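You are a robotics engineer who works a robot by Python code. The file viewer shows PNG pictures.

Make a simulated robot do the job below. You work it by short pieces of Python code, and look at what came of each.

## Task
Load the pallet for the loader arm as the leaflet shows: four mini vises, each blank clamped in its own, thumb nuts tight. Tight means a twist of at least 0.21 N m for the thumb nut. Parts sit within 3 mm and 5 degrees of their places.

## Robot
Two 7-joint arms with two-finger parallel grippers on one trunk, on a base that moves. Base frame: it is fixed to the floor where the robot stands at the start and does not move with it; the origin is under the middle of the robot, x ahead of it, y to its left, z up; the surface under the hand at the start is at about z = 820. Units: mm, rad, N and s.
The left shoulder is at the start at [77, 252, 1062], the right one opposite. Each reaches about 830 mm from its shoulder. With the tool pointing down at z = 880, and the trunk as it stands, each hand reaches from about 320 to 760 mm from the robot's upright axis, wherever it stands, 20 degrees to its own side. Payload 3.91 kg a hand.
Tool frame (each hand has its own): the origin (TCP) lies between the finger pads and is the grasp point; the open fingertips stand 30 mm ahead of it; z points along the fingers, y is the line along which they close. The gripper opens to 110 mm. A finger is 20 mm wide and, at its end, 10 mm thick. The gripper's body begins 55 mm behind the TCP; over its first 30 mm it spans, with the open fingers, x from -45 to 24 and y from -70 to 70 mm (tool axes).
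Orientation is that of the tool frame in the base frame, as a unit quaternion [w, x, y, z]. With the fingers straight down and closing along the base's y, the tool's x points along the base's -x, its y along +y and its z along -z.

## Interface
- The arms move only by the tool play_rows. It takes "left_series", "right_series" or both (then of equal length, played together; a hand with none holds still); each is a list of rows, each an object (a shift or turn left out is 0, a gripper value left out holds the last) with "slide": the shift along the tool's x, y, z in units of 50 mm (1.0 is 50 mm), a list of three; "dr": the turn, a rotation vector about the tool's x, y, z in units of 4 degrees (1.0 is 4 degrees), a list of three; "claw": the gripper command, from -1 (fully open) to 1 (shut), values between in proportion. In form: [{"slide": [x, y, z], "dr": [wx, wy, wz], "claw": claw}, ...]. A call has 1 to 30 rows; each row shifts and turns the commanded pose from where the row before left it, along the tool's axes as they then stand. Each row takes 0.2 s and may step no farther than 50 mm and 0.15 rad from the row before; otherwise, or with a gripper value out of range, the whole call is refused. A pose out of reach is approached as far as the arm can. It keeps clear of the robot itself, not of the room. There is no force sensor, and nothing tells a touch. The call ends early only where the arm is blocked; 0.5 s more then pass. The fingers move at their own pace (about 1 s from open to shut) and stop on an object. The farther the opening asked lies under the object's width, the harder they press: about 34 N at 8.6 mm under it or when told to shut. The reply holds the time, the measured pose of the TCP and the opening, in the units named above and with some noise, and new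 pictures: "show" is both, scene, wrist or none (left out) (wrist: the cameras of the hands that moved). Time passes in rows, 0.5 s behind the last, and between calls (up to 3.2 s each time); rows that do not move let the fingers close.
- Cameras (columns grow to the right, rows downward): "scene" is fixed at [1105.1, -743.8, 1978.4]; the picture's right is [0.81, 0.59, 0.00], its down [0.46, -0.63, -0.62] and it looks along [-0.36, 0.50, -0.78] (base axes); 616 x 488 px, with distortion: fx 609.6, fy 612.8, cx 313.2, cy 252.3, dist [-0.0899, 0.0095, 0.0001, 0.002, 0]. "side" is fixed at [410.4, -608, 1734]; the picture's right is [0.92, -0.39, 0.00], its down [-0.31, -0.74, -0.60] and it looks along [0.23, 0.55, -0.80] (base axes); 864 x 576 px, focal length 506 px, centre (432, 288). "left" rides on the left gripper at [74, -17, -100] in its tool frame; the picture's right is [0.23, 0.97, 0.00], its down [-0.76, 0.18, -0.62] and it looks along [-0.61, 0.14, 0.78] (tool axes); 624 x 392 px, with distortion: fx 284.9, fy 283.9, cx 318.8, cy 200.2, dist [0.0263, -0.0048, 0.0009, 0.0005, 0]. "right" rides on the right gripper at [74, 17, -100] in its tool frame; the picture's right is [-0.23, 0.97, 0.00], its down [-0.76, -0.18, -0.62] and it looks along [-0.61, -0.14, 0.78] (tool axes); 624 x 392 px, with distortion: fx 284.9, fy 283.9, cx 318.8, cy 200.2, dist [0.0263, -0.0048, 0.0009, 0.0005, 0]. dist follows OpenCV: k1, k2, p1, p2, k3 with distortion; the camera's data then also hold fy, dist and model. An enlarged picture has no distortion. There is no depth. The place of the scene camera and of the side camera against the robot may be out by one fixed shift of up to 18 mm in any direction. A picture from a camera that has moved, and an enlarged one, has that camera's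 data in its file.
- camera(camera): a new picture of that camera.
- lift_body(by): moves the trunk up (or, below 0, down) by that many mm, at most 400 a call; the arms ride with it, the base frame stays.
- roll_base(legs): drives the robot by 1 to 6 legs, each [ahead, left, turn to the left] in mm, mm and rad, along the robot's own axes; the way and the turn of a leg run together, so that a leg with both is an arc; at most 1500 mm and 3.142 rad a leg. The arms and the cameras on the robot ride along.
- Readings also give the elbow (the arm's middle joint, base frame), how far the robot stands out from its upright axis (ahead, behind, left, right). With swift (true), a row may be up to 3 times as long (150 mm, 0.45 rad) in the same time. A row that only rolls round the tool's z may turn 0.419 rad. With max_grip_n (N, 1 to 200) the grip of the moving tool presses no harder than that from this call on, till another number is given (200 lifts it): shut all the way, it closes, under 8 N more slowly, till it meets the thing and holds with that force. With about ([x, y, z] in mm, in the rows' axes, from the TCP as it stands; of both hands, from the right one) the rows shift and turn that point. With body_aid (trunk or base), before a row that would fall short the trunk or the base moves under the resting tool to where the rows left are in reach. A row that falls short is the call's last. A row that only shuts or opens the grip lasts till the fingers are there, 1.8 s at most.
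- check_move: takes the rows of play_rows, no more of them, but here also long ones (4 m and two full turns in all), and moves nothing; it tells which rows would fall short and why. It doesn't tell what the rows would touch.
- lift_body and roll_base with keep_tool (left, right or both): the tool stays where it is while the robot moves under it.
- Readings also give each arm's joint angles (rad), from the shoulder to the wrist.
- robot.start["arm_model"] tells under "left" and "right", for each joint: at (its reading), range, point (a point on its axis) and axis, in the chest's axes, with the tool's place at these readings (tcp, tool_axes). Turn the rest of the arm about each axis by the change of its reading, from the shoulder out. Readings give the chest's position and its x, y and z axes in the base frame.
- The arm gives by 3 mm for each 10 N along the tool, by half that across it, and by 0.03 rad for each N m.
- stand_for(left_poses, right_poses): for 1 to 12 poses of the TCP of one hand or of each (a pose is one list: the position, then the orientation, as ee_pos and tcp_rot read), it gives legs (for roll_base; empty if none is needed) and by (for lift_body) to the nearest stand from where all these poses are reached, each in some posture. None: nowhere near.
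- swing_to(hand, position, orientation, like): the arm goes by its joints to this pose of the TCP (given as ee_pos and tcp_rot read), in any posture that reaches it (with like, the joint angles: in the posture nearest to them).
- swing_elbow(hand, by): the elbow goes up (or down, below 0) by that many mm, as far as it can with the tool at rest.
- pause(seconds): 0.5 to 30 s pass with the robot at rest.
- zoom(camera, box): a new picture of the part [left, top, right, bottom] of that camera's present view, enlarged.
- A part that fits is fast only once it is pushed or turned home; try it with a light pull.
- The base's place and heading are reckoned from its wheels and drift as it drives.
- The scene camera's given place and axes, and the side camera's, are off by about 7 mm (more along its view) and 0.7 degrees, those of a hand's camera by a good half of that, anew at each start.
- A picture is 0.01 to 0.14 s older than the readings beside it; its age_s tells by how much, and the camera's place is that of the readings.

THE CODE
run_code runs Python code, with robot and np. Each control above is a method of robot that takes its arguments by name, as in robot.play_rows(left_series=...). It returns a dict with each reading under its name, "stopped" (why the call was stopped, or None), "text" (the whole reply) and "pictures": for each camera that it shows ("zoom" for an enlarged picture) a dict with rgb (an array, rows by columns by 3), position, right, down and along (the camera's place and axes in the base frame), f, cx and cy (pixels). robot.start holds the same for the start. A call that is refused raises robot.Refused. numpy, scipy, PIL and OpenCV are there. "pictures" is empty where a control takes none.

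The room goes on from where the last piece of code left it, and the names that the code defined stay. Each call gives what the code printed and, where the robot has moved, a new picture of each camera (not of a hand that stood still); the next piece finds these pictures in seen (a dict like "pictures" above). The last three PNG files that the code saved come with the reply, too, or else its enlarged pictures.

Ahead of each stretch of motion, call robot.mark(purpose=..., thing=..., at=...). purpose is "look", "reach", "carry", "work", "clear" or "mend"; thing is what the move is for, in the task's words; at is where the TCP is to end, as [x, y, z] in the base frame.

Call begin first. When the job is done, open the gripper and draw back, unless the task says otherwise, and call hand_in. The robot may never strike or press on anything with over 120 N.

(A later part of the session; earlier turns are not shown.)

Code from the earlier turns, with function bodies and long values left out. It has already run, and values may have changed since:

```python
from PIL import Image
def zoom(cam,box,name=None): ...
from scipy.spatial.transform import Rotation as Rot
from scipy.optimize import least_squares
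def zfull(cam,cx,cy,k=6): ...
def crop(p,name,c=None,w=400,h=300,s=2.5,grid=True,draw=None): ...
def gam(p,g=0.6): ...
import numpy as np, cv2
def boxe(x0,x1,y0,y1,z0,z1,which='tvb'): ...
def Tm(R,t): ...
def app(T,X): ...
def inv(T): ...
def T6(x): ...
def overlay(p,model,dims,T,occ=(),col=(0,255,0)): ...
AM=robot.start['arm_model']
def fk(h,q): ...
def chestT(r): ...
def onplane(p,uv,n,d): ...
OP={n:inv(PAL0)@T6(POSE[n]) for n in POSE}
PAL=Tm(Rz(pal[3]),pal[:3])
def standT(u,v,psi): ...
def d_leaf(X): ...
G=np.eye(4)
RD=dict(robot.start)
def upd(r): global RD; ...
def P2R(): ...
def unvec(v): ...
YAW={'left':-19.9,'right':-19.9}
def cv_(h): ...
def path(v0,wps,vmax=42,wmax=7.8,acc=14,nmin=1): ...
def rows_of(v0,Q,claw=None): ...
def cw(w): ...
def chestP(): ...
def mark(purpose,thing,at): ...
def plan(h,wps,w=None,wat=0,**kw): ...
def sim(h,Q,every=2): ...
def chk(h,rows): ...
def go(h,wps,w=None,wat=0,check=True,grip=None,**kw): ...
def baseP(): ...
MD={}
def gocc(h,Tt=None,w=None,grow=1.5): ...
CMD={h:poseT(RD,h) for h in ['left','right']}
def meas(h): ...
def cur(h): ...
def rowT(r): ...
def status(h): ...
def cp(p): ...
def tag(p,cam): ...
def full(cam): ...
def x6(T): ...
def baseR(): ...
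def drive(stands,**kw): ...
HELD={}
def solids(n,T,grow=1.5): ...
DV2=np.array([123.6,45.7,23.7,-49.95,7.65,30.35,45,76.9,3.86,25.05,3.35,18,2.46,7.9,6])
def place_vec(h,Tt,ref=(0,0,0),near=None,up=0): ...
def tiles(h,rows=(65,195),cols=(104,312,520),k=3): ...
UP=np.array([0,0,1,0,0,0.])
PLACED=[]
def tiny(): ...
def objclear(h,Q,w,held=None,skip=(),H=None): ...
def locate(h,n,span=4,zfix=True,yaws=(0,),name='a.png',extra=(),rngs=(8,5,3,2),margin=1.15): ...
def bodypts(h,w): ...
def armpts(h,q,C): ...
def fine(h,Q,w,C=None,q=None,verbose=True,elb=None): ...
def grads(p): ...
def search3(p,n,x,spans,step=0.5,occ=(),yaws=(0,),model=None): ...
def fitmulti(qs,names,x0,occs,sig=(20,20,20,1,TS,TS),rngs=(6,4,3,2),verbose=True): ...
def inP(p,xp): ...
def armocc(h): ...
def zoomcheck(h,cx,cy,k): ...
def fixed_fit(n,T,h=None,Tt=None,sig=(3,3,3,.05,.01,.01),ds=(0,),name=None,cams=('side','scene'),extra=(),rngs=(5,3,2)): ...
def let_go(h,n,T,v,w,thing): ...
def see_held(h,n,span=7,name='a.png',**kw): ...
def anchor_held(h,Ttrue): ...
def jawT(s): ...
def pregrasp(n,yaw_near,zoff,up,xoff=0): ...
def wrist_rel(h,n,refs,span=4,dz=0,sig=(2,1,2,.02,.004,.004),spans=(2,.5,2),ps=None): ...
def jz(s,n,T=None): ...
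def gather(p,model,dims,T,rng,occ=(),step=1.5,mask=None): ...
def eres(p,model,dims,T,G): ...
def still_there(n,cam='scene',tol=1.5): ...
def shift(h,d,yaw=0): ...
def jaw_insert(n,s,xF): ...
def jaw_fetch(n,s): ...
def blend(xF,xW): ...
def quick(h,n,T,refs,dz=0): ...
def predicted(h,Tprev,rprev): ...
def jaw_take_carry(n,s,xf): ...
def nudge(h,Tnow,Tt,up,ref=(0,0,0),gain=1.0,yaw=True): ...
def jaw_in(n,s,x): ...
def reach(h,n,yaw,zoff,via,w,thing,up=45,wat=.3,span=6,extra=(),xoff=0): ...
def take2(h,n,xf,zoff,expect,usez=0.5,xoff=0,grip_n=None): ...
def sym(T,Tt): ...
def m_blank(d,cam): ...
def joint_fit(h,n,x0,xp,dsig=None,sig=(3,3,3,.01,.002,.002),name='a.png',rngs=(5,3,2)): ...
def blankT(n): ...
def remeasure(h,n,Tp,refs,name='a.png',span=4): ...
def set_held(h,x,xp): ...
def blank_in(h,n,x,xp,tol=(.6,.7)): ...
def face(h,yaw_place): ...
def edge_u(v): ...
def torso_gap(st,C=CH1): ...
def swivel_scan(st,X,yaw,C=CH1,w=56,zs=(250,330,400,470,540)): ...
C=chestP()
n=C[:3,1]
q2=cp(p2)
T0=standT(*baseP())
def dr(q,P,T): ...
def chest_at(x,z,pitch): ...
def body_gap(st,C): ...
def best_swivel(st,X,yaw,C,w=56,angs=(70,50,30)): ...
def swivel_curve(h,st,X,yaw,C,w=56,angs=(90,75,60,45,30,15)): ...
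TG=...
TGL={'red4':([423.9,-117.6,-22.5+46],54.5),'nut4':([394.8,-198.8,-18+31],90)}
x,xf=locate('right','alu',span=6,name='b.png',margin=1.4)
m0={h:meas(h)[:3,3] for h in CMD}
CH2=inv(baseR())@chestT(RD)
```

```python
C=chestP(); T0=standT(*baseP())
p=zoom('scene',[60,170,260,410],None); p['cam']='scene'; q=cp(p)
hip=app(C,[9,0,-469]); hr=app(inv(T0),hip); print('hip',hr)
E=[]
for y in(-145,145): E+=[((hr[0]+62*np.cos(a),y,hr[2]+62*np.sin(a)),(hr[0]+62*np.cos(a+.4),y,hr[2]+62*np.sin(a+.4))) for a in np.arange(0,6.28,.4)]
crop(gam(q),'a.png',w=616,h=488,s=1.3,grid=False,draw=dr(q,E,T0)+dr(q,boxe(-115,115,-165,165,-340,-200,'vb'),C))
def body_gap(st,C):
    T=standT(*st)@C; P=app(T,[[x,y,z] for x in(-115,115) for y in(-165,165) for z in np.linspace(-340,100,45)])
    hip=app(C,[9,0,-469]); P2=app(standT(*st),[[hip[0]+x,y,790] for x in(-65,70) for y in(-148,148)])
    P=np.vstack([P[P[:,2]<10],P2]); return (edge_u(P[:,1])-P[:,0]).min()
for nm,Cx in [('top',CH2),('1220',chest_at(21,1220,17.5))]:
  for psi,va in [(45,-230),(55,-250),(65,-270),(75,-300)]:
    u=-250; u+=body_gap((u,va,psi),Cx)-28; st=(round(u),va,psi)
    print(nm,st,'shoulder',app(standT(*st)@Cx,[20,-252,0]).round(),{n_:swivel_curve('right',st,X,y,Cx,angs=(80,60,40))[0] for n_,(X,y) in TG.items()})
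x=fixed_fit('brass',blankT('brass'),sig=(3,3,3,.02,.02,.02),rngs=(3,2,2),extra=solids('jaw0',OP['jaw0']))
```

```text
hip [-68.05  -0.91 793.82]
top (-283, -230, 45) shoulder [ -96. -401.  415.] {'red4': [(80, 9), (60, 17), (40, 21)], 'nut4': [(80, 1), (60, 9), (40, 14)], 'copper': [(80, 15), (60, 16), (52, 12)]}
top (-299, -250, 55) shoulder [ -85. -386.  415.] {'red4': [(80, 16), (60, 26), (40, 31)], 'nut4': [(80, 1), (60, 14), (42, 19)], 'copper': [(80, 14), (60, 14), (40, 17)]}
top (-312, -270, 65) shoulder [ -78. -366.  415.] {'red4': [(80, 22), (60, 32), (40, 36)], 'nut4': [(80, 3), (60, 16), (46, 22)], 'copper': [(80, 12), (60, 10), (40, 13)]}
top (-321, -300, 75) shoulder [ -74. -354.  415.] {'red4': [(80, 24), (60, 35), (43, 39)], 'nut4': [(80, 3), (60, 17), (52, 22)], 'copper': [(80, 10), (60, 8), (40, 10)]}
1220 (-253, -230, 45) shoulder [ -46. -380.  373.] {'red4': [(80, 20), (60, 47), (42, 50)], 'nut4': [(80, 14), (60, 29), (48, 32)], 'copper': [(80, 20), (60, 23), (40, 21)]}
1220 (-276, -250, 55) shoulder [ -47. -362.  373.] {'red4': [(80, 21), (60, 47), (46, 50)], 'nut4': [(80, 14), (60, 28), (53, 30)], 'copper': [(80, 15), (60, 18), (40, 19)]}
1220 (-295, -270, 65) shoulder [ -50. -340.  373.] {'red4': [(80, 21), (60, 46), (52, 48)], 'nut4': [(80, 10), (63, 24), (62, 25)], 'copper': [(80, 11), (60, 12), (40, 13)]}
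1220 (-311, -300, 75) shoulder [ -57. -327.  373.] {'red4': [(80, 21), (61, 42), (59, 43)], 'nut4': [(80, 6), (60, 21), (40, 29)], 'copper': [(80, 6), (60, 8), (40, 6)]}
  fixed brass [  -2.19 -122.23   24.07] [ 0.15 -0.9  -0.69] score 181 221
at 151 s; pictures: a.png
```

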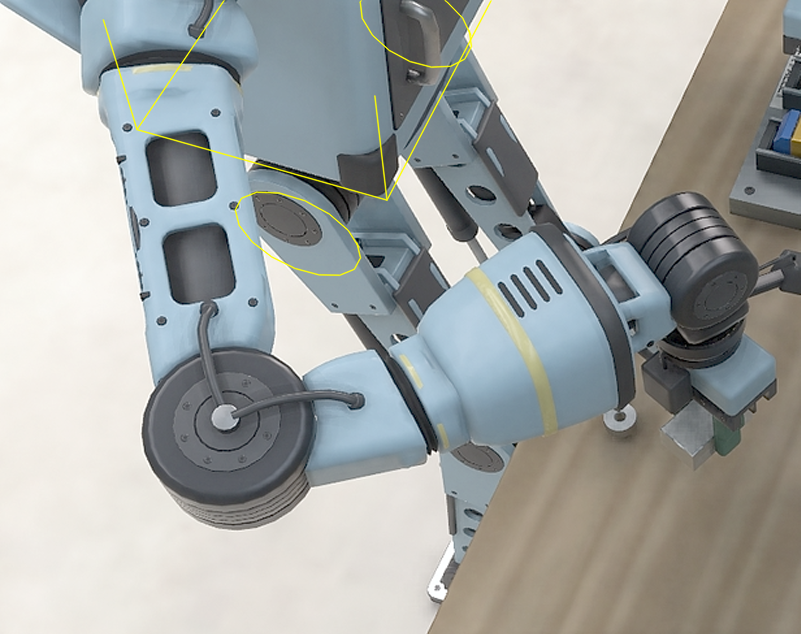

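```python
m0={h:meas(h)[:3,3] for h in CMD}
r=upd(robot.lift_body(by=-37,keep_tool='both'))
for h in CMD: print(h,'moved',meas(h)[:3,3]-m0[h])
CH3=inv(baseR())@chestT(RD); print(CH3[:3,3],np.degrees(np.arcsin(-CH3[2,0])))
F=(-248,-245,42); print('gap',body_gap(F,CH3),{n_:swivel_curve('right',F,X,y,CH3,angs=(80,60,40))[0] for n_,(X,y) in TG.items()})
print('torso corner',app(standT(*F)@CH3,[115,-165,-340]))
b=baseP(); A=standT(*b)@inv(standT(*F))
def atH(v): return np.r_[app(A,v[:3]),v[3]+b[2]-F[2]]
tl=atH([-120,255,140,47]); tr=atH([-5,5,128,-170]); print(tl,tr)
def go2(wl,wr,wL=None,wR=None,**kw):
    out={}
    v0={h:cv_(h) for h in CMD}; n=max(len(path(v0['left'],wl,**kw)),len(path(v0['right'],wr,**kw)))
    for h,w,c in[('left',wl,wL),('right',wr,wR)]:
        Q=path(v0[h],w,nmin=n,**kw); out[h]=(Q,rows_of(v0[h],Q,None if c is None else [cw(c)]*len(Q)))
    return out
def play2(o):
    n=len(o['left'][1]); t=robot.check_move(left_series=o['left'][1][:30],right_series=o['right'][1][:30])['text']; assert t=='every row is in reach',t
    for i in range(0,n,30):
        r=upd(robot.play_rows(left_series=o['left'][1][i:i+30],right_series=o['right'][1][i:i+30]))
        for h in o:
            for row in o[h][1][i:i+30]: CMD[h]=CMD[h]@rowT(row)
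        assert not r['stopped'],r['text']
    for h in o: YAW[h]=o[h][0][-1][3]; status(h)
face('right',180)
o=go2([tl],[[-15,-330,128,-150],tr],wL=56)
for h in o: objclear(h,o[h][0],56 if h=='left' else 35,held='alu' if h=='right' else None); sim(h,o[h][0])
print(robot.check_move(left_series=o['left'][1][:30],right_series=o['right'][1][:30])['text']); tiny()
```

```text
left moved [-1.05 -0.26  2.  ]
right moved [1.05 0.26 2.8 ]
[  19.11   -0.28 1222.5 ] 17.000354043166773
gap 27.672281073643603 {'red4': [(80, 18), (60, 43), (40, 46)], 'nut4': [(80, 14), (60, 29), (45, 31)], 'copper': [(80, 27), (60, 28), (40, 23)]}
torso corner [-114.98 -347.55   22.69]
[  6.27 147.78 140.     8.08] [ -61.32 -118.97  128.   -208.92]
 gaps [(34.1, 'vise4'), (34.9, 'vise1'), (36.7, 'vise3'), (38.4, 'vise2')] leaflet 146
 sim: leaflet ('finger', 148) wall ('wrist', 424) max err 0.0 end q [ 1.81  1.03 -1.64  2.   -1.65  1.47 -2.08] elbow [-202.  373.  362.]
 gaps [(44.3, 'jaw0'), (44.4, 'brass'), (45.9, 'white'), (49.7, 'jaw1')] leaflet 111
 sim: leaflet ('finger', 114) wall ('cam', 402) max err 0.0 end q [ 1.28  0.11 -1.19  1.92 -2.06  2.01  2.14] elbow [ -70. -405.  201.]
every row is in reach
at 152 s; pictures: scene, side, z.png
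```

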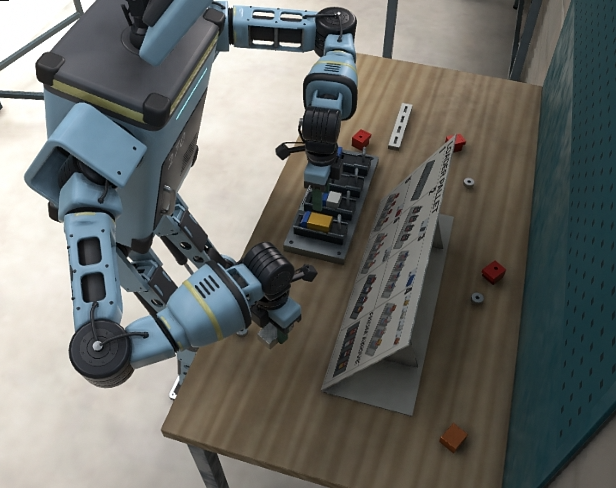

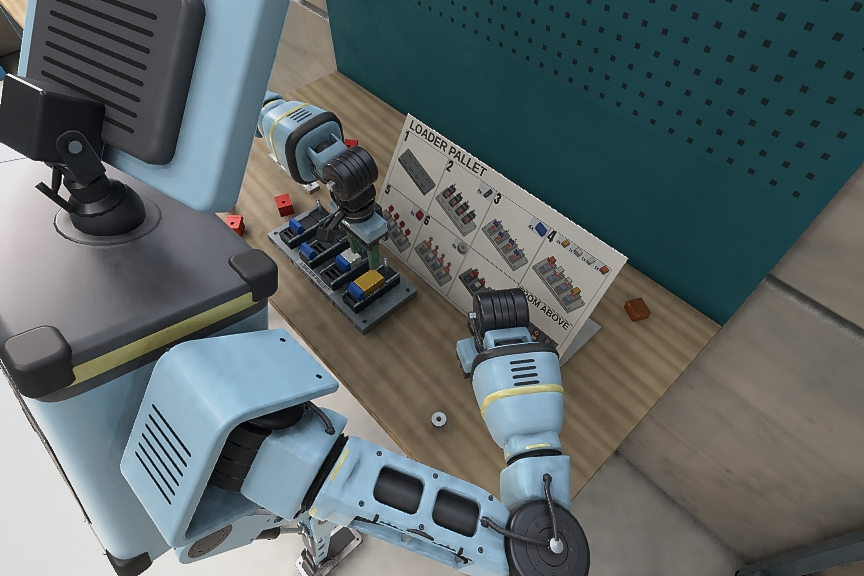

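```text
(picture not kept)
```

```python
def swung(h,q,C,dz):
    T,pt,_=fk(h,q); z0=app(C,pt[3])[2]; rg=np.array(AM[h]['range'])
    for z in np.linspace(z0,z0+dz,7)[1:]:
        q0=q.copy()
        def f(x):
            T2,p2,_=fk(h,x); return np.r_[T2[:3,3]-T[:3,3],200*Rot.from_matrix(T2[:3,:3]@T[:3,:3].T).as_rotvec(),0.1*(app(C,p2[3])[2]-z),0.1*(x-q0)]
        q=least_squares(f,np.clip(q,rg[:,0]+1e-3,rg[:,1]-1e-3),bounds=(rg[:,0],rg[:,1]),max_nfev=30).x
    return q
CF=standT(*F)@CH3
def run_sim(q,seq,C,v0,w=50,h='right'):
    for nm,wps in seq:
        Q=path(v0,wps); out,q=fine(h,Q,w,C,q,verbose=False); v0=Q[-1]
        print(f'  {nm}: rows {len(Q)} hand {out[:,0].min():.0f} arm {out[:,1].min():.0f} (end {out[-1,1]:.0f}) wall {out[:,2].min():.0f} err {out[:,3].max():.1f} q',q,'elbow',app(C,fk(h,q)[1][3]).round())
    return q
SEQ=[('alu',[[-3,41,100,-180],[-8,41,60,-180]]),
 ('to copper',[[-8,41,125,-180],[20,-200,200,-165],[170,-470,330,-135],[340,-590,250,-120],[393,-560,110,-117],[393,-543,15,-117]]),
 ('copper back',[[393,-560,110,-117],[340,-590,250,-120],[170,-470,330,-135],[20,-100,200,-170],[4,123,120,-180],[4,123,60,-180]]),
 ('to red4',[[4,123,130,-180],[130,0,290,-120],[300,-90,325,-60],[400,-118,230,-36],[421,-122,28,-35.5]]),
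 ('red4 back',[[400,-118,230,-36],[300,-110,335,-50],[120,-123,300,-80],[40,-123,160,-90],[40,-123,78,-90]]),
 ('to nut4',[[40,-123,160,-90],[130,-150,300,-85],[300,-185,325,-80],[385,-199,230,-80],[395,-199,13,-80]])]
for dz in (100,170):
    q=swung('right',np.array(RD['right_joint angles']),chestP(),dz); print(dz,q,app(chestP(),fk('right',q)[1][3]).round())
    out,q=fine('right',o['right'][0],36,chestP(),q,verbose=False); print('  at H',q,out[:,1].min())
    run_sim(q,SEQ,CF,np.array([-5,5,128,-170,0,0.]))
tiny()
```

```text
100 [ 1.95  1.15 -1.95  2.12 -1.7   1.29 -0.09] [-178. -694.  378.]
  at H [ 1.88  0.17 -1.76  1.92 -1.62  1.4   2.31] 182.59660696532464
  alu: rows 5 hand 100 arm 48 (end 48) wall 230 err 0.0 q [ 1.76  0.07 -1.84  1.71 -1.72  1.32  2.41] elbow [ 192. -180.  331.]
  to copper: rows 30 hand 25 arm -0 (end 28) wall 23 err 72.0 q [ 0.92  1.7  -1.29  1.58 -1.45  0.91 -0.51] elbow [ 173. -654.  391.]
  copper back: rows 32 hand 27 arm 30 (end 40) wall 23 err 186.5 q [-1.15  2.57  1.14  2.06 -1.73  0.72  2.26] elbow [ 274. -327.  399.]
  to red4: rows 29 hand 44 arm 45 (end 45) wall 25 err 182.4 q [-1.15  2.56  0.72  1.13 -1.06  0.94 -1.45] elbow [ 276. -335.  389.]
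  red4 back: rows 22 hand 54 arm 50 (end 62) wall 25 err 21.0 q [-1.15  2.57  1.06  2.34 -1.82  1.12  0.96] elbow [ 274. -328.  397.]
  to nut4: rows 22 hand 44 arm 29 (end 29) wall 43 err 17.1 q [-1.15  2.29  0.81  1.44 -1.37  0.92 -0.52] elbow [ 283. -423.  384.]
170 [ 2.37  1.   -2.48  2.12 -1.59  1.03 -0.06] [-158. -671.  448.]
  at H [ 2.25  0.03 -2.11  1.92 -1.33  0.97  2.27] 182.18599982968232
  alu: rows 5 hand 100 arm 141 (end 141) wall 260 err 0.0 q [ 2.1  -0.1  -2.2   1.71 -1.38  0.9   2.4 ] elbow [ 152. -147.  435.]
  to copper: rows 30 hand 25 arm 28 (end 28) wall 23 err 72.0 q [ 1.    1.69 -1.37  1.58 -1.46  0.92 -0.51] elbow [ 172. -656.  388.]
  copper back: rows 32 hand 27 arm 31 (end 40) wall 23 err 186.5 q [-1.15  2.57  1.14  2.06 -1.73  0.72  2.26] elbow [ 274. -327.  399.]
  to red4: rows 29 hand 44 arm 45 (end 45) wall 25 err 182.4 q [-1.15  2.56  0.72  1.13 -1.06  0.94 -1.45] elbow [ 276. -335.  389.]
  red4 back: rows 22 hand 54 arm 50 (end 62) wall 25 err 21.0 q [-1.15  2.57  1.06  2.34 -1.82  1.12  0.96] elbow [ 274. -328.  397.]
  to nut4: rows 22 hand 44 arm 29 (end 29) wall 43 err 17.1 q [-1.15  2.29  0.81  1.44 -1.37  0.92 -0.52] elbow [ 283. -423.  384.]
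at 152 s; pictures: z.png
```

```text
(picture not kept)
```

```python
v=place_vec('right',blankT('alu'),near=-180); print(v)
wl=[[-5,60,150,10],[-60,255,140,30]]
wr=[[-10,-330,120,-140],[-10,-60,116,-176],v+[5,0,38,0,0,0],v+[5,0,14,0,0,0]]
o=go2(wl,wr,wL=56)
for h in o: objclear(h,o[h][0],56 if h=='left' else 35,held='alu' if h=='right' else None); sim(h,o[h][0])
ext=rows_of(o['right'][0][-1],[v+UP*5,v-UP*3,v+UP*20,v+UP*35,v+[0,-50,62,0,0,0]])
print(len(o['left'][1]),robot.check_move(left_series=o['left'][1]+[{'slide':[0,0,0]}]*5,right_series=o['right'][1]+ext)['text']); tiny()
```

```text
[  -7.89   41.01   60.7  -180.02    0.      0.  ]
 gaps [(40.1, 'vise2'), (40.8, 'vise3'), (42.2, 'vise4'), (43.4, 'vise1')] leaflet 156
 sim: leaflet ('finger', 157) wall ('wrist', 427) max err 0.0 end q [ 1.8   1.4  -1.65  2.12 -1.66  1.46 -1.95] elbow [-318.  420.  368.]
 gaps [(5.2, 'vise1'), (6.1, 'jaw2'), (16.6, 'vise2'), (17.0, 'vise3')] leaflet 99
 sim: leaflet ('cam', 103) wall ('cam', 389) max err 0.0 end q [ 1.61 -0.33 -1.61  1.06 -1.81  1.49  1.45] elbow [ -68. -259.  296.]
16 right hand would fall short: row 15, 16, 17, 18, 19, 20 (row 15: the arm would meet the robot's body; short by 20.0 mm and 0.0 rad; the last pose is in reach with the trunk moved by -200.0 mm; with body_aid the robot looks for a place from which the rows are in reach)
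at 152 s; pictures: scene, side, z.png
```

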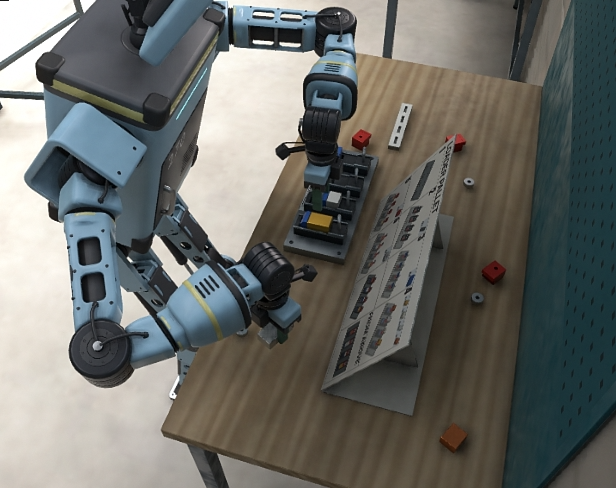

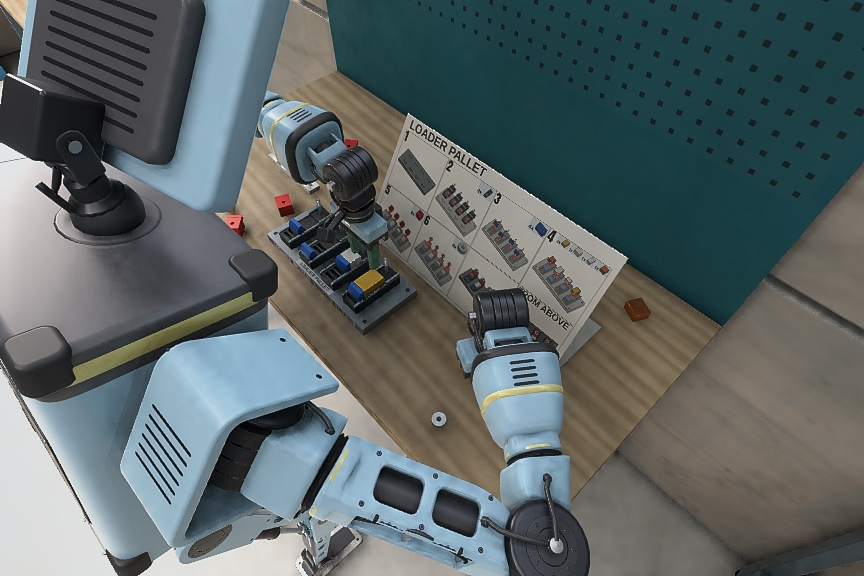

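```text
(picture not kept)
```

```python
Cst=(-246,-228,30); CC=standT(*Cst)@CH3; print('gap',body_gap(Cst,CH3),'corner',app(CC,[115,-165,-340]))
A=standT(*b)@inv(standT(*Cst))
def atH(v): return np.r_[app(A,v[:3]),v[3]+b[2]-Cst[2]]
trC=np.array([-5,-20,128,-165]); tlC=np.array([-110,255,140,47]); tl=atH(tlC); tr=atH(trC); print(tl,tr)
SEQ=[('alu',[[-3,41,100,-180],[-8,41,60,-180]]),
 ('to copper',[[-8,41,125,-180],[50,-100,230,-170],[215,-330,335,-145],[345,-560,305,-122],[393,-575,150,-117],[393,-543,15,-117]]),
 ('copper back',[[393,-575,150,-117],[345,-560,305,-122],[215,-330,335,-145],[70,-80,240,-170],[30,20,150,-175]])]
for dz in (0,60,110):
    q=swung('right',np.array(RD['right_joint angles']),chestP(),dz+1); print(dz,q,app(chestP(),fk('right',q)[1][3]).round())
    Q=path(cv_('right'),[[-25,-330,128,-150],tr]); out,q=fine('right',Q,36,chestP(),q,verbose=False); print('  at H',q,out[:,1].min())
    run_sim(q,SEQ,CC,np.r_[trC,0,0])
tiny()
```

```text
gap 55.72732627326968 corner [-137.2  -355.96   22.69]
[-67.49 208.27 140.    20.08] [ -98.38  -84.47  128.   -191.92]
0 [ 1.16  1.12 -1.01  2.12 -1.87  1.63 -0.16] [-202. -691.  279.]
  at H [ 1.38  0.04 -1.34  1.91 -1.98  1.91  2.01] 184.79112956062482
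  alu: rows 6 hand 100 arm 29 (end 46) wall 271 err 0.0 q [ 1.31 -0.09 -1.41  1.59 -2.13  1.77  2.11] elbow [ 127. -233.  206.]
  to copper: rows 30 hand 46 arm 3 (end 26) wall 23 err 0.0 q [ 1.32  1.4  -1.45  1.44 -1.61  1.14 -0.53] elbow [ 142. -668.  334.]
  copper back: rows 27 hand 48 arm 28 (end 46) wall 23 err 0.0 q [ 1.73  0.03 -1.54  1.72 -1.71  1.62  2.12] elbow [ 190. -244.  330.]
60 [ 1.63  1.18 -1.57  2.12 -1.77  1.42 -0.11] [-188. -698.  339.]
  at H [ 1.6   0.07 -1.52  1.91 -1.81  1.68  2.09] 183.501707635008
  alu: rows 6 hand 100 arm 29 (end 44) wall 251 err 0.0 q [ 1.51 -0.08 -1.6   1.59 -1.93  1.58  2.21] elbow [ 152. -223.  258.]
  to copper: rows 30 hand 46 arm 26 (end 26) wall 23 err 0.0 q [ 1.32  1.4  -1.45  1.44 -1.61  1.14 -0.53] elbow [ 142. -668.  334.]
  copper back: rows 27 hand 48 arm 28 (end 46) wall 23 err 0.0 q [ 1.73  0.03 -1.54  1.72 -1.71  1.62  2.12] elbow [ 190. -244.  330.]
110 [ 2.03  1.14 -2.05  2.12 -1.69  1.25 -0.08] [-175. -692.  389.]
  at H [ 1.92  0.04 -1.79  1.91 -1.6   1.35  2.13] 182.86129392328812
  alu: rows 6 hand 100 arm 75 (end 75) wall 249 err 0.0 q [ 1.78 -0.13 -1.87  1.59 -1.66  1.28  2.27] elbow [ 159. -203.  340.]
  to copper: rows 30 hand 46 arm 27 (end 27) wall 23 err 0.0 q [ 1.65  1.39 -1.85  1.44 -1.54  1.08 -0.53] elbow [ 148. -664.  349.]
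  copper back: rows 27 hand 48 arm 28 (end 105) wall 23 err 0.0 q [ 1.92  0.02 -1.72  1.72 -1.55  1.41  2.14] elbow [ 190. -240.  387.]
at 152 s; pictures: z.png
```

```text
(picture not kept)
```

```python
mark('carry','aluminium blank',[-8,41,60])
r=upd(robot.swing_elbow(hand='right',by=110)); status('right')
o=go2([tl],[[-25,-330,128,-150],tr],wL=56)
for h in o: objclear(h,o[h][0],56 if h=='left' else 35,held='alu' if h=='right' else None)
play2(o)
Cst=(-242,-228,30)
drive([Cst])
```

```text
right cmd [   2.25 -460.64   99.04 -116.09    0.      0.  ] meas-cmd [-3.13  4.44 -1.07  0.12  0.15 -0.06] grip 35.2 
   q [ 2.03  1.14 -2.05  2.12 -1.69  1.25 -0.08] elbow [-174. -692.  385.] ('finger', 114, 'cam', 417) chest z 1222.6 t 154.5
 gaps [(38.9, 'vise2'), (41.6, 'vise3'), (59.0, 'vise1'), (63.0, 'jaw3')] leaflet 157
 gaps [(44.3, 'jaw0'), (44.4, 'brass'), (48.5, 'white'), (55.4, 'jaw1')] leaflet 111
left cmd [-67.49 208.27 140.    20.08   0.     0.  ] meas-cmd [-2.17  6.48 -1.13  0.16 -0.46 -0.12] grip 55.4 
   q [ 1.77  1.36 -1.63  2.22 -1.67  1.46 -1.98] elbow [-303.  414.  366.] ('finger', 244, 'wrist', 504) chest z 1223.1 t 157.6
right cmd [ -98.38  -84.47  128.   -191.92    0.      0.  ] meas-cmd [-4.41  4.93 -0.63  0.05  0.05 -0.25] grip 35.2 
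   q [ 1.92  0.02 -1.79  1.9  -1.6   1.34  2.14] elbow [ -23. -370.  387.] ('cam', 220, 'elbow', 461) chest z 1223.1 t 157.6
legs [[ 140.75 -112.53    0.47]] now [-240.39 -222.02   29.84]
left cmd [-103.02  260.59  140.     46.84    0.      0.  ] meas-cmd [-4.92  0.34 -0.53 -0.24 -0.2  -0.16] grip 55.4 
   q [ 1.77  1.36 -1.63  2.22 -1.67  1.46 -1.98] elbow [-405.  337.  366.] ('finger', 292, 'body', 548) chest z 1222.8 t 159.7
right cmd [   1.2   -14.7   128.   -165.16    0.      0.  ] meas-cmd [-5.97 -2.04 -2.23 -0.18  0.11 -0.12] grip 35.2 
   q [ 1.92  0.02 -1.79  1.9  -1.6   1.34  2.14] elbow [ 194. -244.  387.] ('elbow', 78, 'elbow', 239) chest z 1222.8 t 159.7
at 160 s; pictures: scene, right, left, side
```

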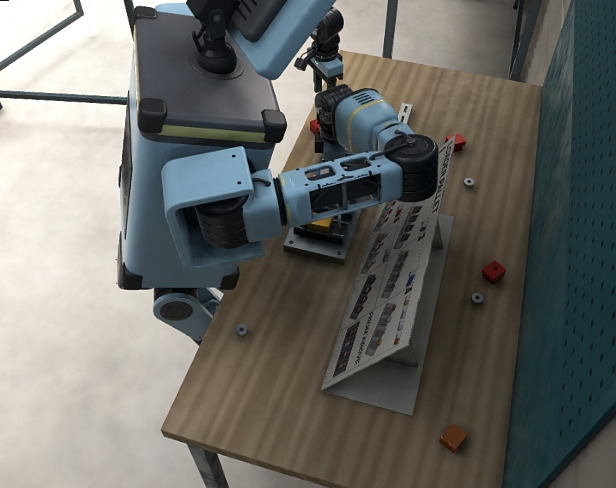

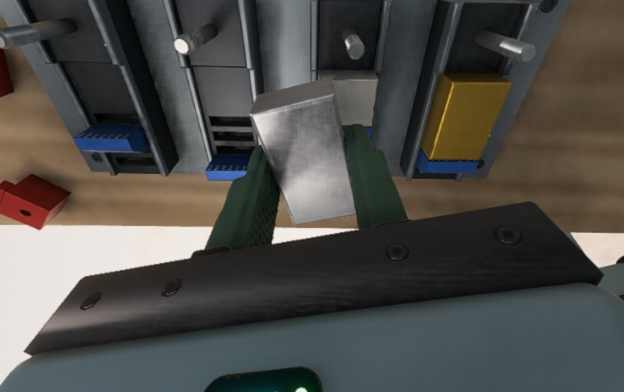

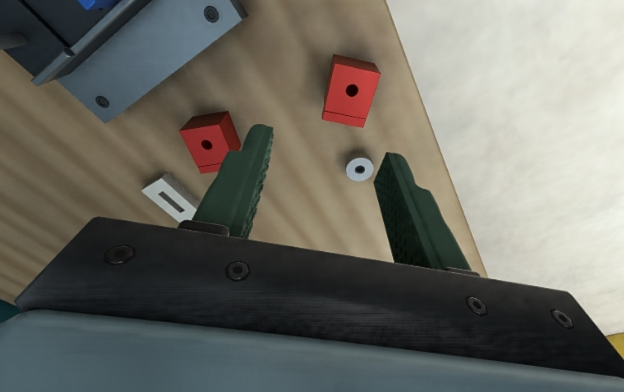

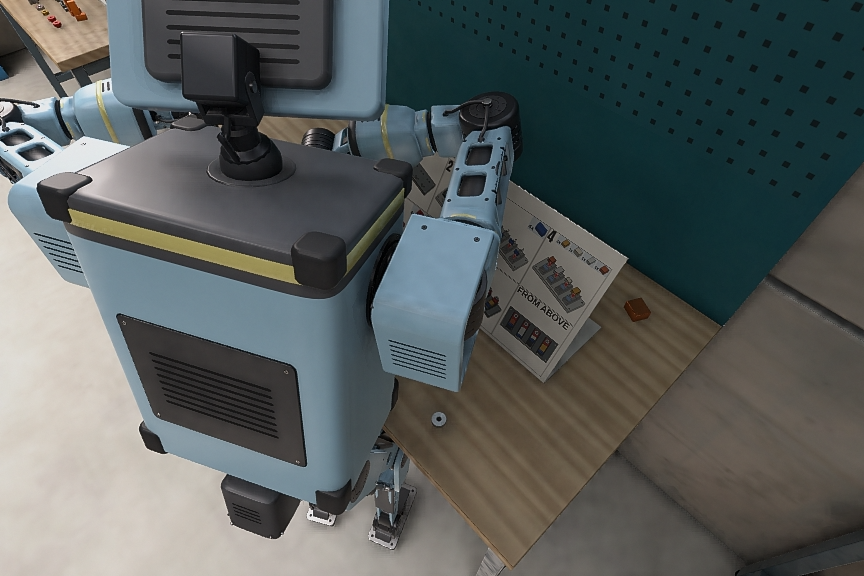

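```python
import inspect
print(cv_('right'), cv_('left'), baseP())
```

```text
[   1.2   -14.7   128.   -165.16    0.      0.  ] [-103.02  260.59  140.     46.84    0.      0.  ] [-240.39 -222.02   29.84]
at 160 s; pictures: none, as the robot has not moved
```

```python
pr=full('right'); ps=full('scene')
Image.fromarray(pr['rgb']).save('a.png'); Image.fromarray(ps['rgb']).resize((1232,976)).save('b.png')
print(OP.keys(), PLACED, HELD['right'])
```

```text
dict_keys(['white', 'copper', 'red1', 'red2', 'red3', 'red4', 'vise2', 'nut1', 'nut2', 'nut3', 'nut4', 'vise1', 'vise3', 'vise4', 'alu', 'brass', 'jaw0', 'jaw1', 'jaw2', 'jaw3', 'pal']) ['vise4', 'vise1', 'vise3', 'vise2', 'jaw0', 'jaw1', 'jaw2', 'jaw3', 'white', 'brass'] [[ 1. -0.  0.  0.]
 [-0. -1.  0.  0.]
 [ 0.  0. -1. 37.]
 [ 0.  0.  0.  1.]]
at 160 s; pictures: a.png, b.png
```

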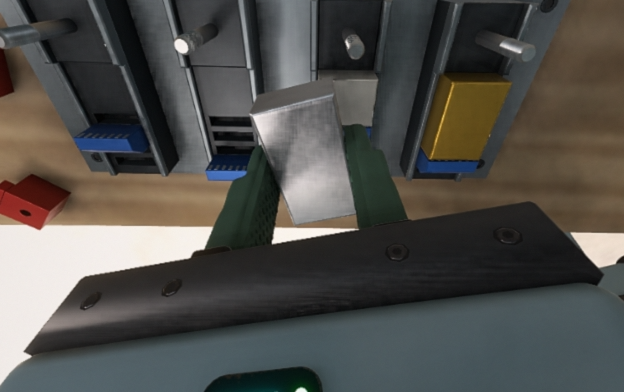

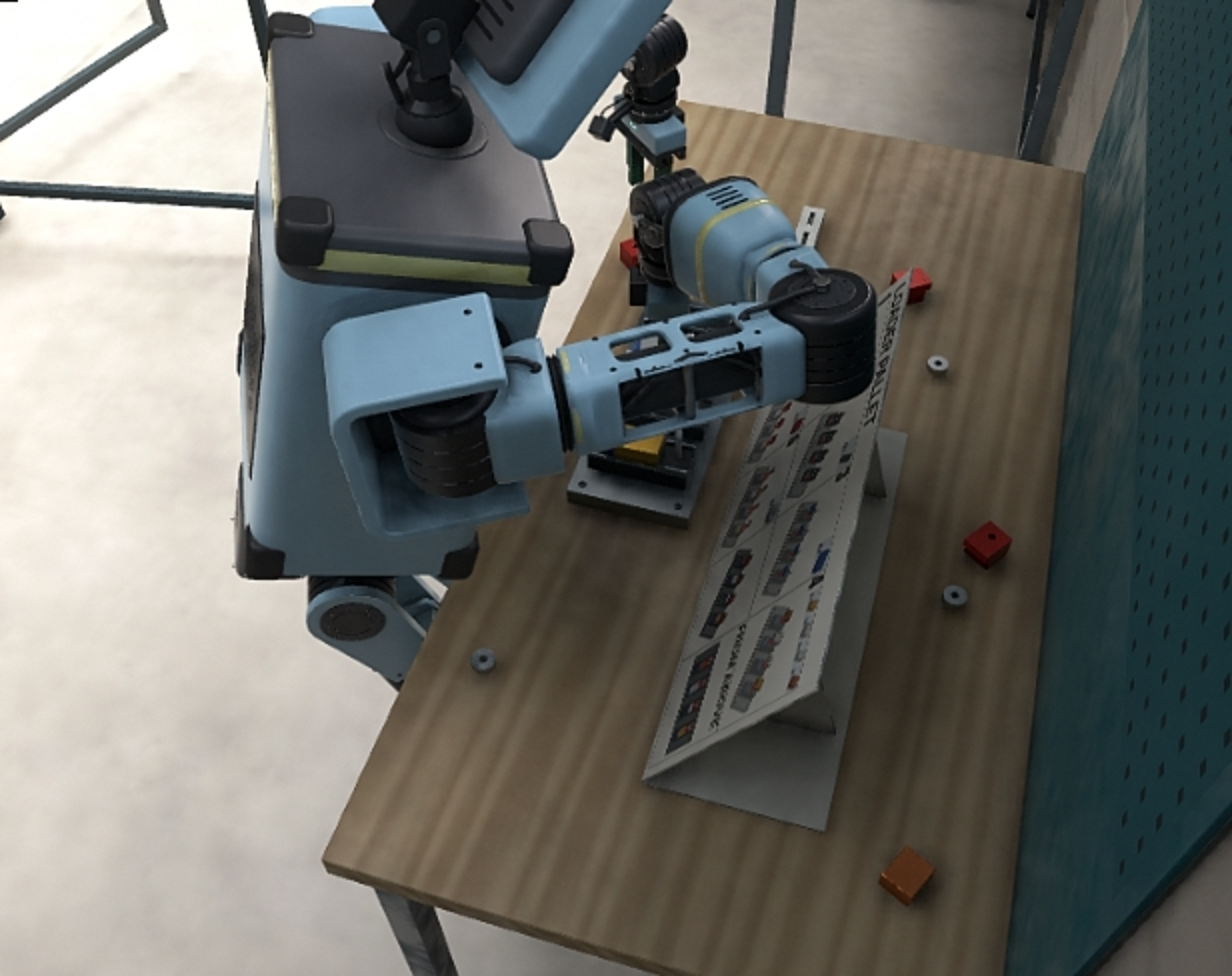

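```python
h='right'; n='alu'
Tb=cur(h)@HELD[h]; occ=gocc(h)+solids(n,Tb)
q=cp(tag(zfull(h,312,130,1.3),h))
for r in ['vise4','vise1','vise2']:
    print(r,(search3(q,r,x6(OP[r]),(12,12,0),1.0,occ)-x6(OP[r]))[:3])
```

```text
vise4 [-2.  7.  0.]
vise1 [-1.  6.  0.]
vise2 [-1.  5.  0.]
at 160 s; pictures: 991_zoom.png
```

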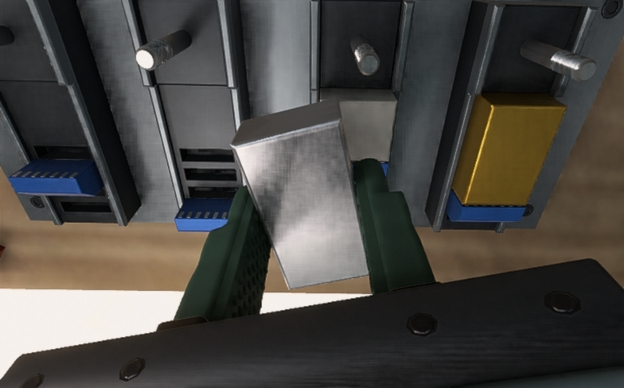

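```python
xp=fitmulti([cp(p) for p in tiles(h)],['vise4','vise1','vise3','vise2','brass','jaw3','jaw2','pal'],[-1,6,0],occ,sig=(20,20,20,1,.001,.001),rngs=(7,5,3,2))
print(xp, meas('right')[:3,3], cur('right')[:3,3])
print(blankT('alu'))
tiny()
```

```text
multi [-0.96  5.88  1.91] [0.17 0.09 0.12] [('vise4', 253, 0.6), ('vise1', 109, 0.81), ('jaw3', 11, 1.19), ('pal', 50, 0.29), ('vise1', 102, 0.61), ('vise3', 151, 0.76), ('vise2', 21, 0.05), ('vise2', 228, 0.52), ('brass', 84, 0.7), ('pal', 69, 0.66), ('vise4', 164, 0.33), ('vise1', 19, 1.48), ('jaw3', 109, 0.73), ('jaw2', 22, 0.68), ('pal', 62, 0.28), ('vise1', 76, 0.4), ('vise2', 43, 0.25), ('jaw2', 34, 0.91), ('vise2', 42, 0.82), ('brass', 65, 1.35), ('pal', 53, 0.21)]
[-0.96  5.88  1.91  0.    0.    0.  ] [ -4.77 -16.75 125.77] [  1.2 -14.7 128. ]
[[ 1.    0.    0.   -7.89]
 [-0.    1.    0.   41.01]
 [ 0.    0.    1.   23.7 ]
 [ 0.    0.    0.    1.  ]]
at 160 s; pictures: z.png
```

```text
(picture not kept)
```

```python
def reanchor(h,Ttrue_tool):
    "set G so that this hand's reading falls on its true place (shift only); keep the other hand's belief relative to its reading"
    global G
    o='left' if h=='right' else 'right'
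    d=Ttrue_tool[:3,3]-meas(h)[:3,3]
    G=PAL@Tm(np.eye(3),d)@inv(PAL)@G
    T=cur(h); T[:3,3]=Ttrue_tool[:3,3]; CMD[h]=P2R()@T
    print(' G shift',d,'base',baseP())
Tt_=cur(h).copy(); Tt_[:3,3]-=xp[:3]
reanchor(h,Tt_)
print(cv_('right'),meas('right')[:3,3],cv_('left'),meas('left')[:3,3], body_gap(baseP(),CH3))
v=place_vec(h,blankT('alu'),near=-180); print(v)
wps=[v+np.r_[5,0,55,0,0,0],v+np.r_[5,0,14,0,0,0]]
Q,rows=plan(h,wps); objclear(h,Q,35.2,held='alu'); sim(h,Q); print(chk(h,rows),len(rows)); print(Q)
```

```text
G shift [ 6.93 -3.84  0.32] base [-233.46 -225.86   29.84]
[   2.16  -20.59  126.09 -165.16    0.      0.  ] [  2.16 -20.59 126.09] [-96.09 256.75 140.32  46.84   0.     0.  ] [-101.    257.09  139.79] 43.6734195675586
[  -7.89   41.01   60.7  -180.02    0.      0.  ]
 gaps [(5.2, 'vise1'), (6.1, 'jaw2'), (17.1, 'vise3'), (29.5, 'jaw1')] leaflet 99
 sim: leaflet ('elbow', 67) wall ('elbow', 236) max err 0.0 end q [ 1.81 -0.15 -1.85  1.6  -1.64  1.3   2.28] elbow [ 168. -202.  349.]
True 6
[[   1.45  -11.88  126.   -167.26    0.      0.  ]
 [   0.02    5.53  125.27 -171.47    0.      0.  ]
 [  -2.12   31.65  121.63 -177.77    0.      0.  ]
 [  -2.89   41.01  101.85 -180.02    0.      0.  ]
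 [  -2.89   41.01   83.75 -180.02    0.      0.  ]
 [  -2.89   41.01   74.7  -180.02    0.      0.  ]]
at 160 s; pictures: scene, side
```

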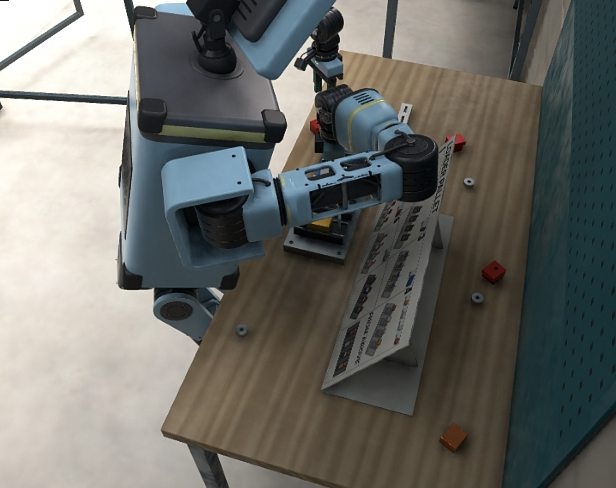

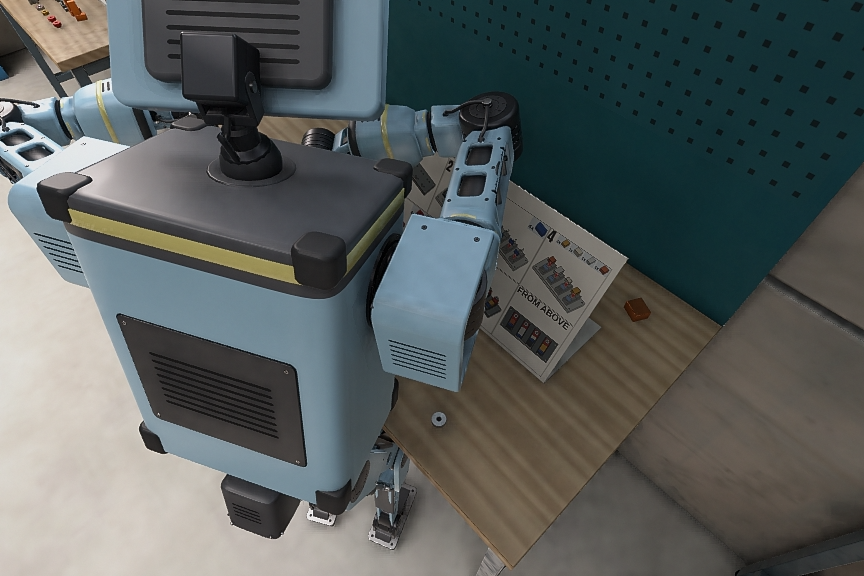

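```python
mark('carry','alu blank into its vise',v)
wps=[v+np.r_[5,0,55,0,0,0],v+np.r_[3,0,15,0,0,0]]
r0=meas(h)[:3,3]; Tp0=cur(h)@HELD[h]
go(h,wps)
Tp=predicted(h,Tp0,r0); print(Tp[:3,3])
```

```text
right cmd [  -4.89   41.01   75.7  -180.02    0.      0.  ] meas-cmd [ 0.15  1.62  0.79  0.05  0.21 -0.15] grip 35.2 
   q [ 1.81 -0.15 -1.85  1.6  -1.64  1.3   2.29] elbow [ 164. -198.  348.] ('elbow', 68, 'elbow', 270) chest z 1222.8 t 161.2
[-4.74 42.63 39.49]
at 161 s; pictures: scene, right, side
```

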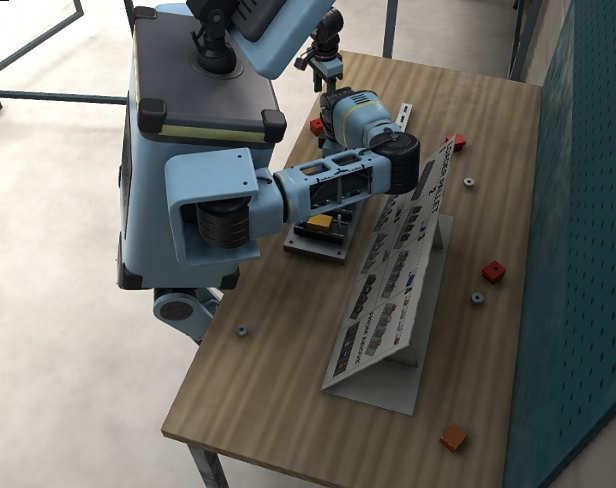

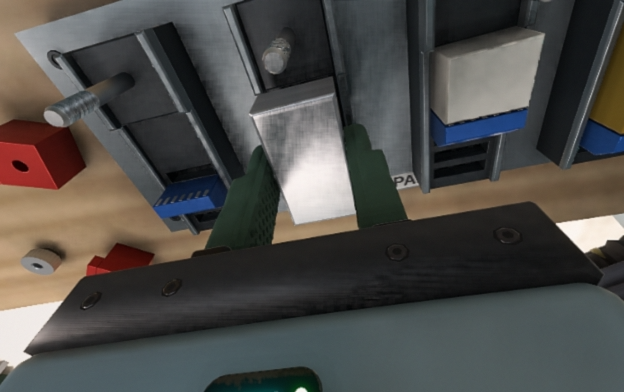

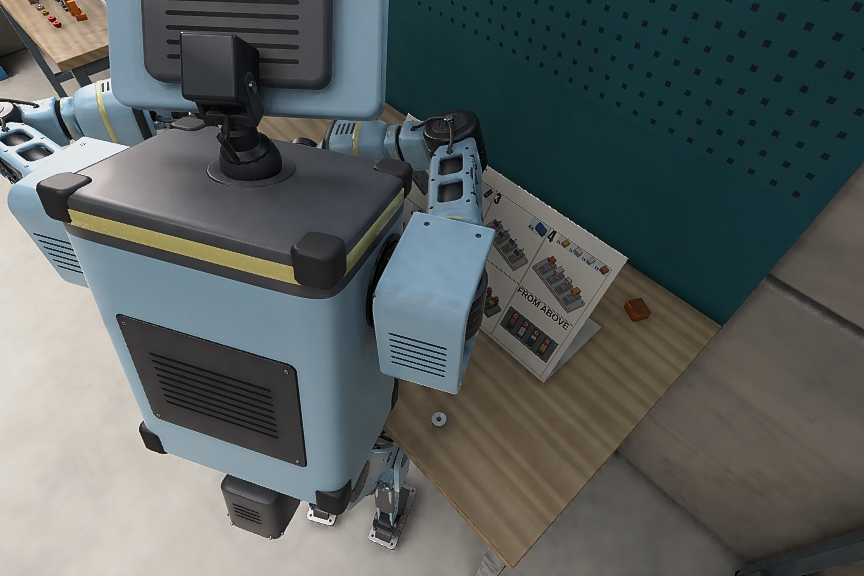

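```python
def ovl(h,n,x,xp,refs,name='a.png',k=1.6,c=(312,130)):
    q=inP(tag(zfull(h,c[0],c[1],k),h),xp); Tt=inv(T6(xp))@cur(h); og=gocc(h,Tt,grow=1)
    ds=[overlay(q,*MD[n],T6(x),og+[s for m in refs if m!='pal' for s in solids(m,OP[m],0.3)])]+[overlay(q,*MD[r],OP[r],og+solids(n,T6(x))+[s for m in refs if m not in('pal',r) for s in solids(m,OP[m],0.3)]) for r in refs]
    def dr(*a,**k):
        for d in ds: d(*a,**k)
    crop(gam(q),name,c=(312,194),w=624,h=388,s=1.8,grid=False,draw=dr)
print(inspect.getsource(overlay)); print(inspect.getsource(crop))
H0=HELD[h].copy()
x,xp=wrist_rel(h,'alu',['vise1','jaw2','vise4','vise3','white','jaw3','pal'],span=4)
print(HELD[h][:3,3],H0[:3,3], x[:3]-blankT('alu')[:3,3], Tp[:3,3]-blankT('alu')[:3,3])
ovl(h,'alu',x,xp,['vise1','jaw2','vise4','vise3','white','jaw3'])
```

```text
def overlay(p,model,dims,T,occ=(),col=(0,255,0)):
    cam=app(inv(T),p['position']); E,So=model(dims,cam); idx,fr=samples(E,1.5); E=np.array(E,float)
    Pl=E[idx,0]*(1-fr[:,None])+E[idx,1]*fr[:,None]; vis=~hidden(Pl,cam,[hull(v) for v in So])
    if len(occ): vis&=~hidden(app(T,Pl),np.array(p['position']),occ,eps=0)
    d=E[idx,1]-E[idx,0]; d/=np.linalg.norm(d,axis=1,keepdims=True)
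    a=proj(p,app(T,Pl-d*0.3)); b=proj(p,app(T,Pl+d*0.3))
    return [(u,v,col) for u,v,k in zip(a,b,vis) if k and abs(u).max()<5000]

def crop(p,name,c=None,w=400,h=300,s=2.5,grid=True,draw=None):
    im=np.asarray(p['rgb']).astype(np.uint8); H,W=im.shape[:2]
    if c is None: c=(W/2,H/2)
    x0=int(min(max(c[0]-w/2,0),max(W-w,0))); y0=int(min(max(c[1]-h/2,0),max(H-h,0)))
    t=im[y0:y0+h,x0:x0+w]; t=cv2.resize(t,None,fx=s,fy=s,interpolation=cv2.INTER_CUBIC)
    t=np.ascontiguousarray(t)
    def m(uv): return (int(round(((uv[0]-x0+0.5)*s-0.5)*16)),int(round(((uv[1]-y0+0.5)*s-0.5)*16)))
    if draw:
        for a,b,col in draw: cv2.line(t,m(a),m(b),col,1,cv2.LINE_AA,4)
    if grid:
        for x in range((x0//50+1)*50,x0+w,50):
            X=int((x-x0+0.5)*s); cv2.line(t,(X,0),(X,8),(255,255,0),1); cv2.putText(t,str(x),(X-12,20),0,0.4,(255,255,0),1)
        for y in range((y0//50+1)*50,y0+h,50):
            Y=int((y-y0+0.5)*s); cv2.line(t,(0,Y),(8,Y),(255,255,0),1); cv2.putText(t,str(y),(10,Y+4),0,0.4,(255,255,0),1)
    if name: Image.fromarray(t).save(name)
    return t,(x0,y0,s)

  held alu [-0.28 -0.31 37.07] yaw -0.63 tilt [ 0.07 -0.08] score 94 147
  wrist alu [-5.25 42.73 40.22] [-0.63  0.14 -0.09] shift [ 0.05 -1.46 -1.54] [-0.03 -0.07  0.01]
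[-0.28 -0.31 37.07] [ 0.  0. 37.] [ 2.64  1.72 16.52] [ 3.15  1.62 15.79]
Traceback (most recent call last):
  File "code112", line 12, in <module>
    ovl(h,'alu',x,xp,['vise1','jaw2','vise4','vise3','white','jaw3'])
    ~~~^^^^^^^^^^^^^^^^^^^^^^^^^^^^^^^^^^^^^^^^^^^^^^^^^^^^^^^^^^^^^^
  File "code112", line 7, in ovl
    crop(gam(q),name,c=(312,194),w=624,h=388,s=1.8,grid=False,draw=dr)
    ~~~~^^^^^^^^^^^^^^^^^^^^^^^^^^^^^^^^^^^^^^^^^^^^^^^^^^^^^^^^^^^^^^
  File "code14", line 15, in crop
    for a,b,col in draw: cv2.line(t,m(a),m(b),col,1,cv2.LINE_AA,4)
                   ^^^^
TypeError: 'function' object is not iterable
at 161 s; pictures: 1012_zoom.png, 1013_zoom.png, 1014_zoom.png
```

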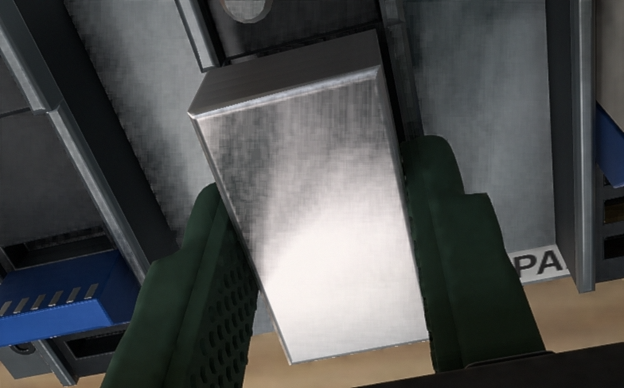

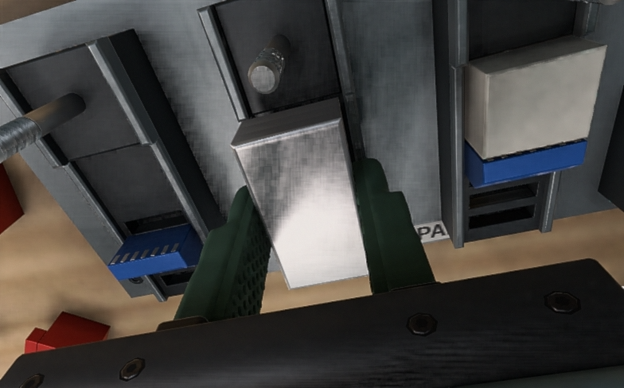

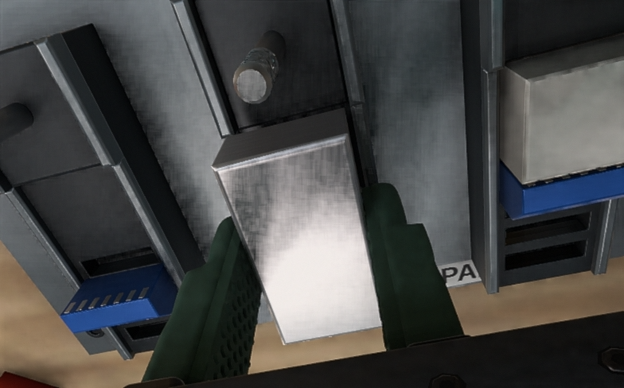

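```python
def ovl(h,n,x,xp,refs,name='a.png',k=1.6,c=(312,130)):
    q=inP(tag(zfull(h,c[0],c[1],k),h),xp); Tt=inv(T6(xp))@cur(h); og=gocc(h,Tt,grow=1)
    ds=overlay(q,*MD[n],T6(x),og+[s for m in refs if m!='pal' for s in solids(m,OP[m],0.3)],col=(255,0,255))
    for r in refs:
        if r!='pal': ds+=overlay(q,*MD[r],OP[r],og+solids(n,T6(x))+[s for m in refs if m not in('pal',r) for s in solids(m,OP[m],0.3)])
    crop(gam(q),name,c=(312,194),w=624,h=388,s=1.8,grid=False,draw=ds)
RF=['vise1','jaw2','vise4','vise3','white','jaw3','pal']
ovl(h,'alu',x,xp,RF)
print(OP['jaw2'][:3,3],OP['vise1'][:3,3],MD['alu'][1],MD['jaw2'][1],DV2)
```

```text
[-49.49  41.03  23.7 ] [ 0.46 41.    0.  ] [65.8 36.4 23.5] [15.81 36.04 23.26 13.29  8.46] [123.6   45.7   23.7  -49.95   7.65  30.35  45.    76.9    3.86  25.05   3.35  18.     2.46   7.9    6.  ]
at 161 s; pictures: a.png
```

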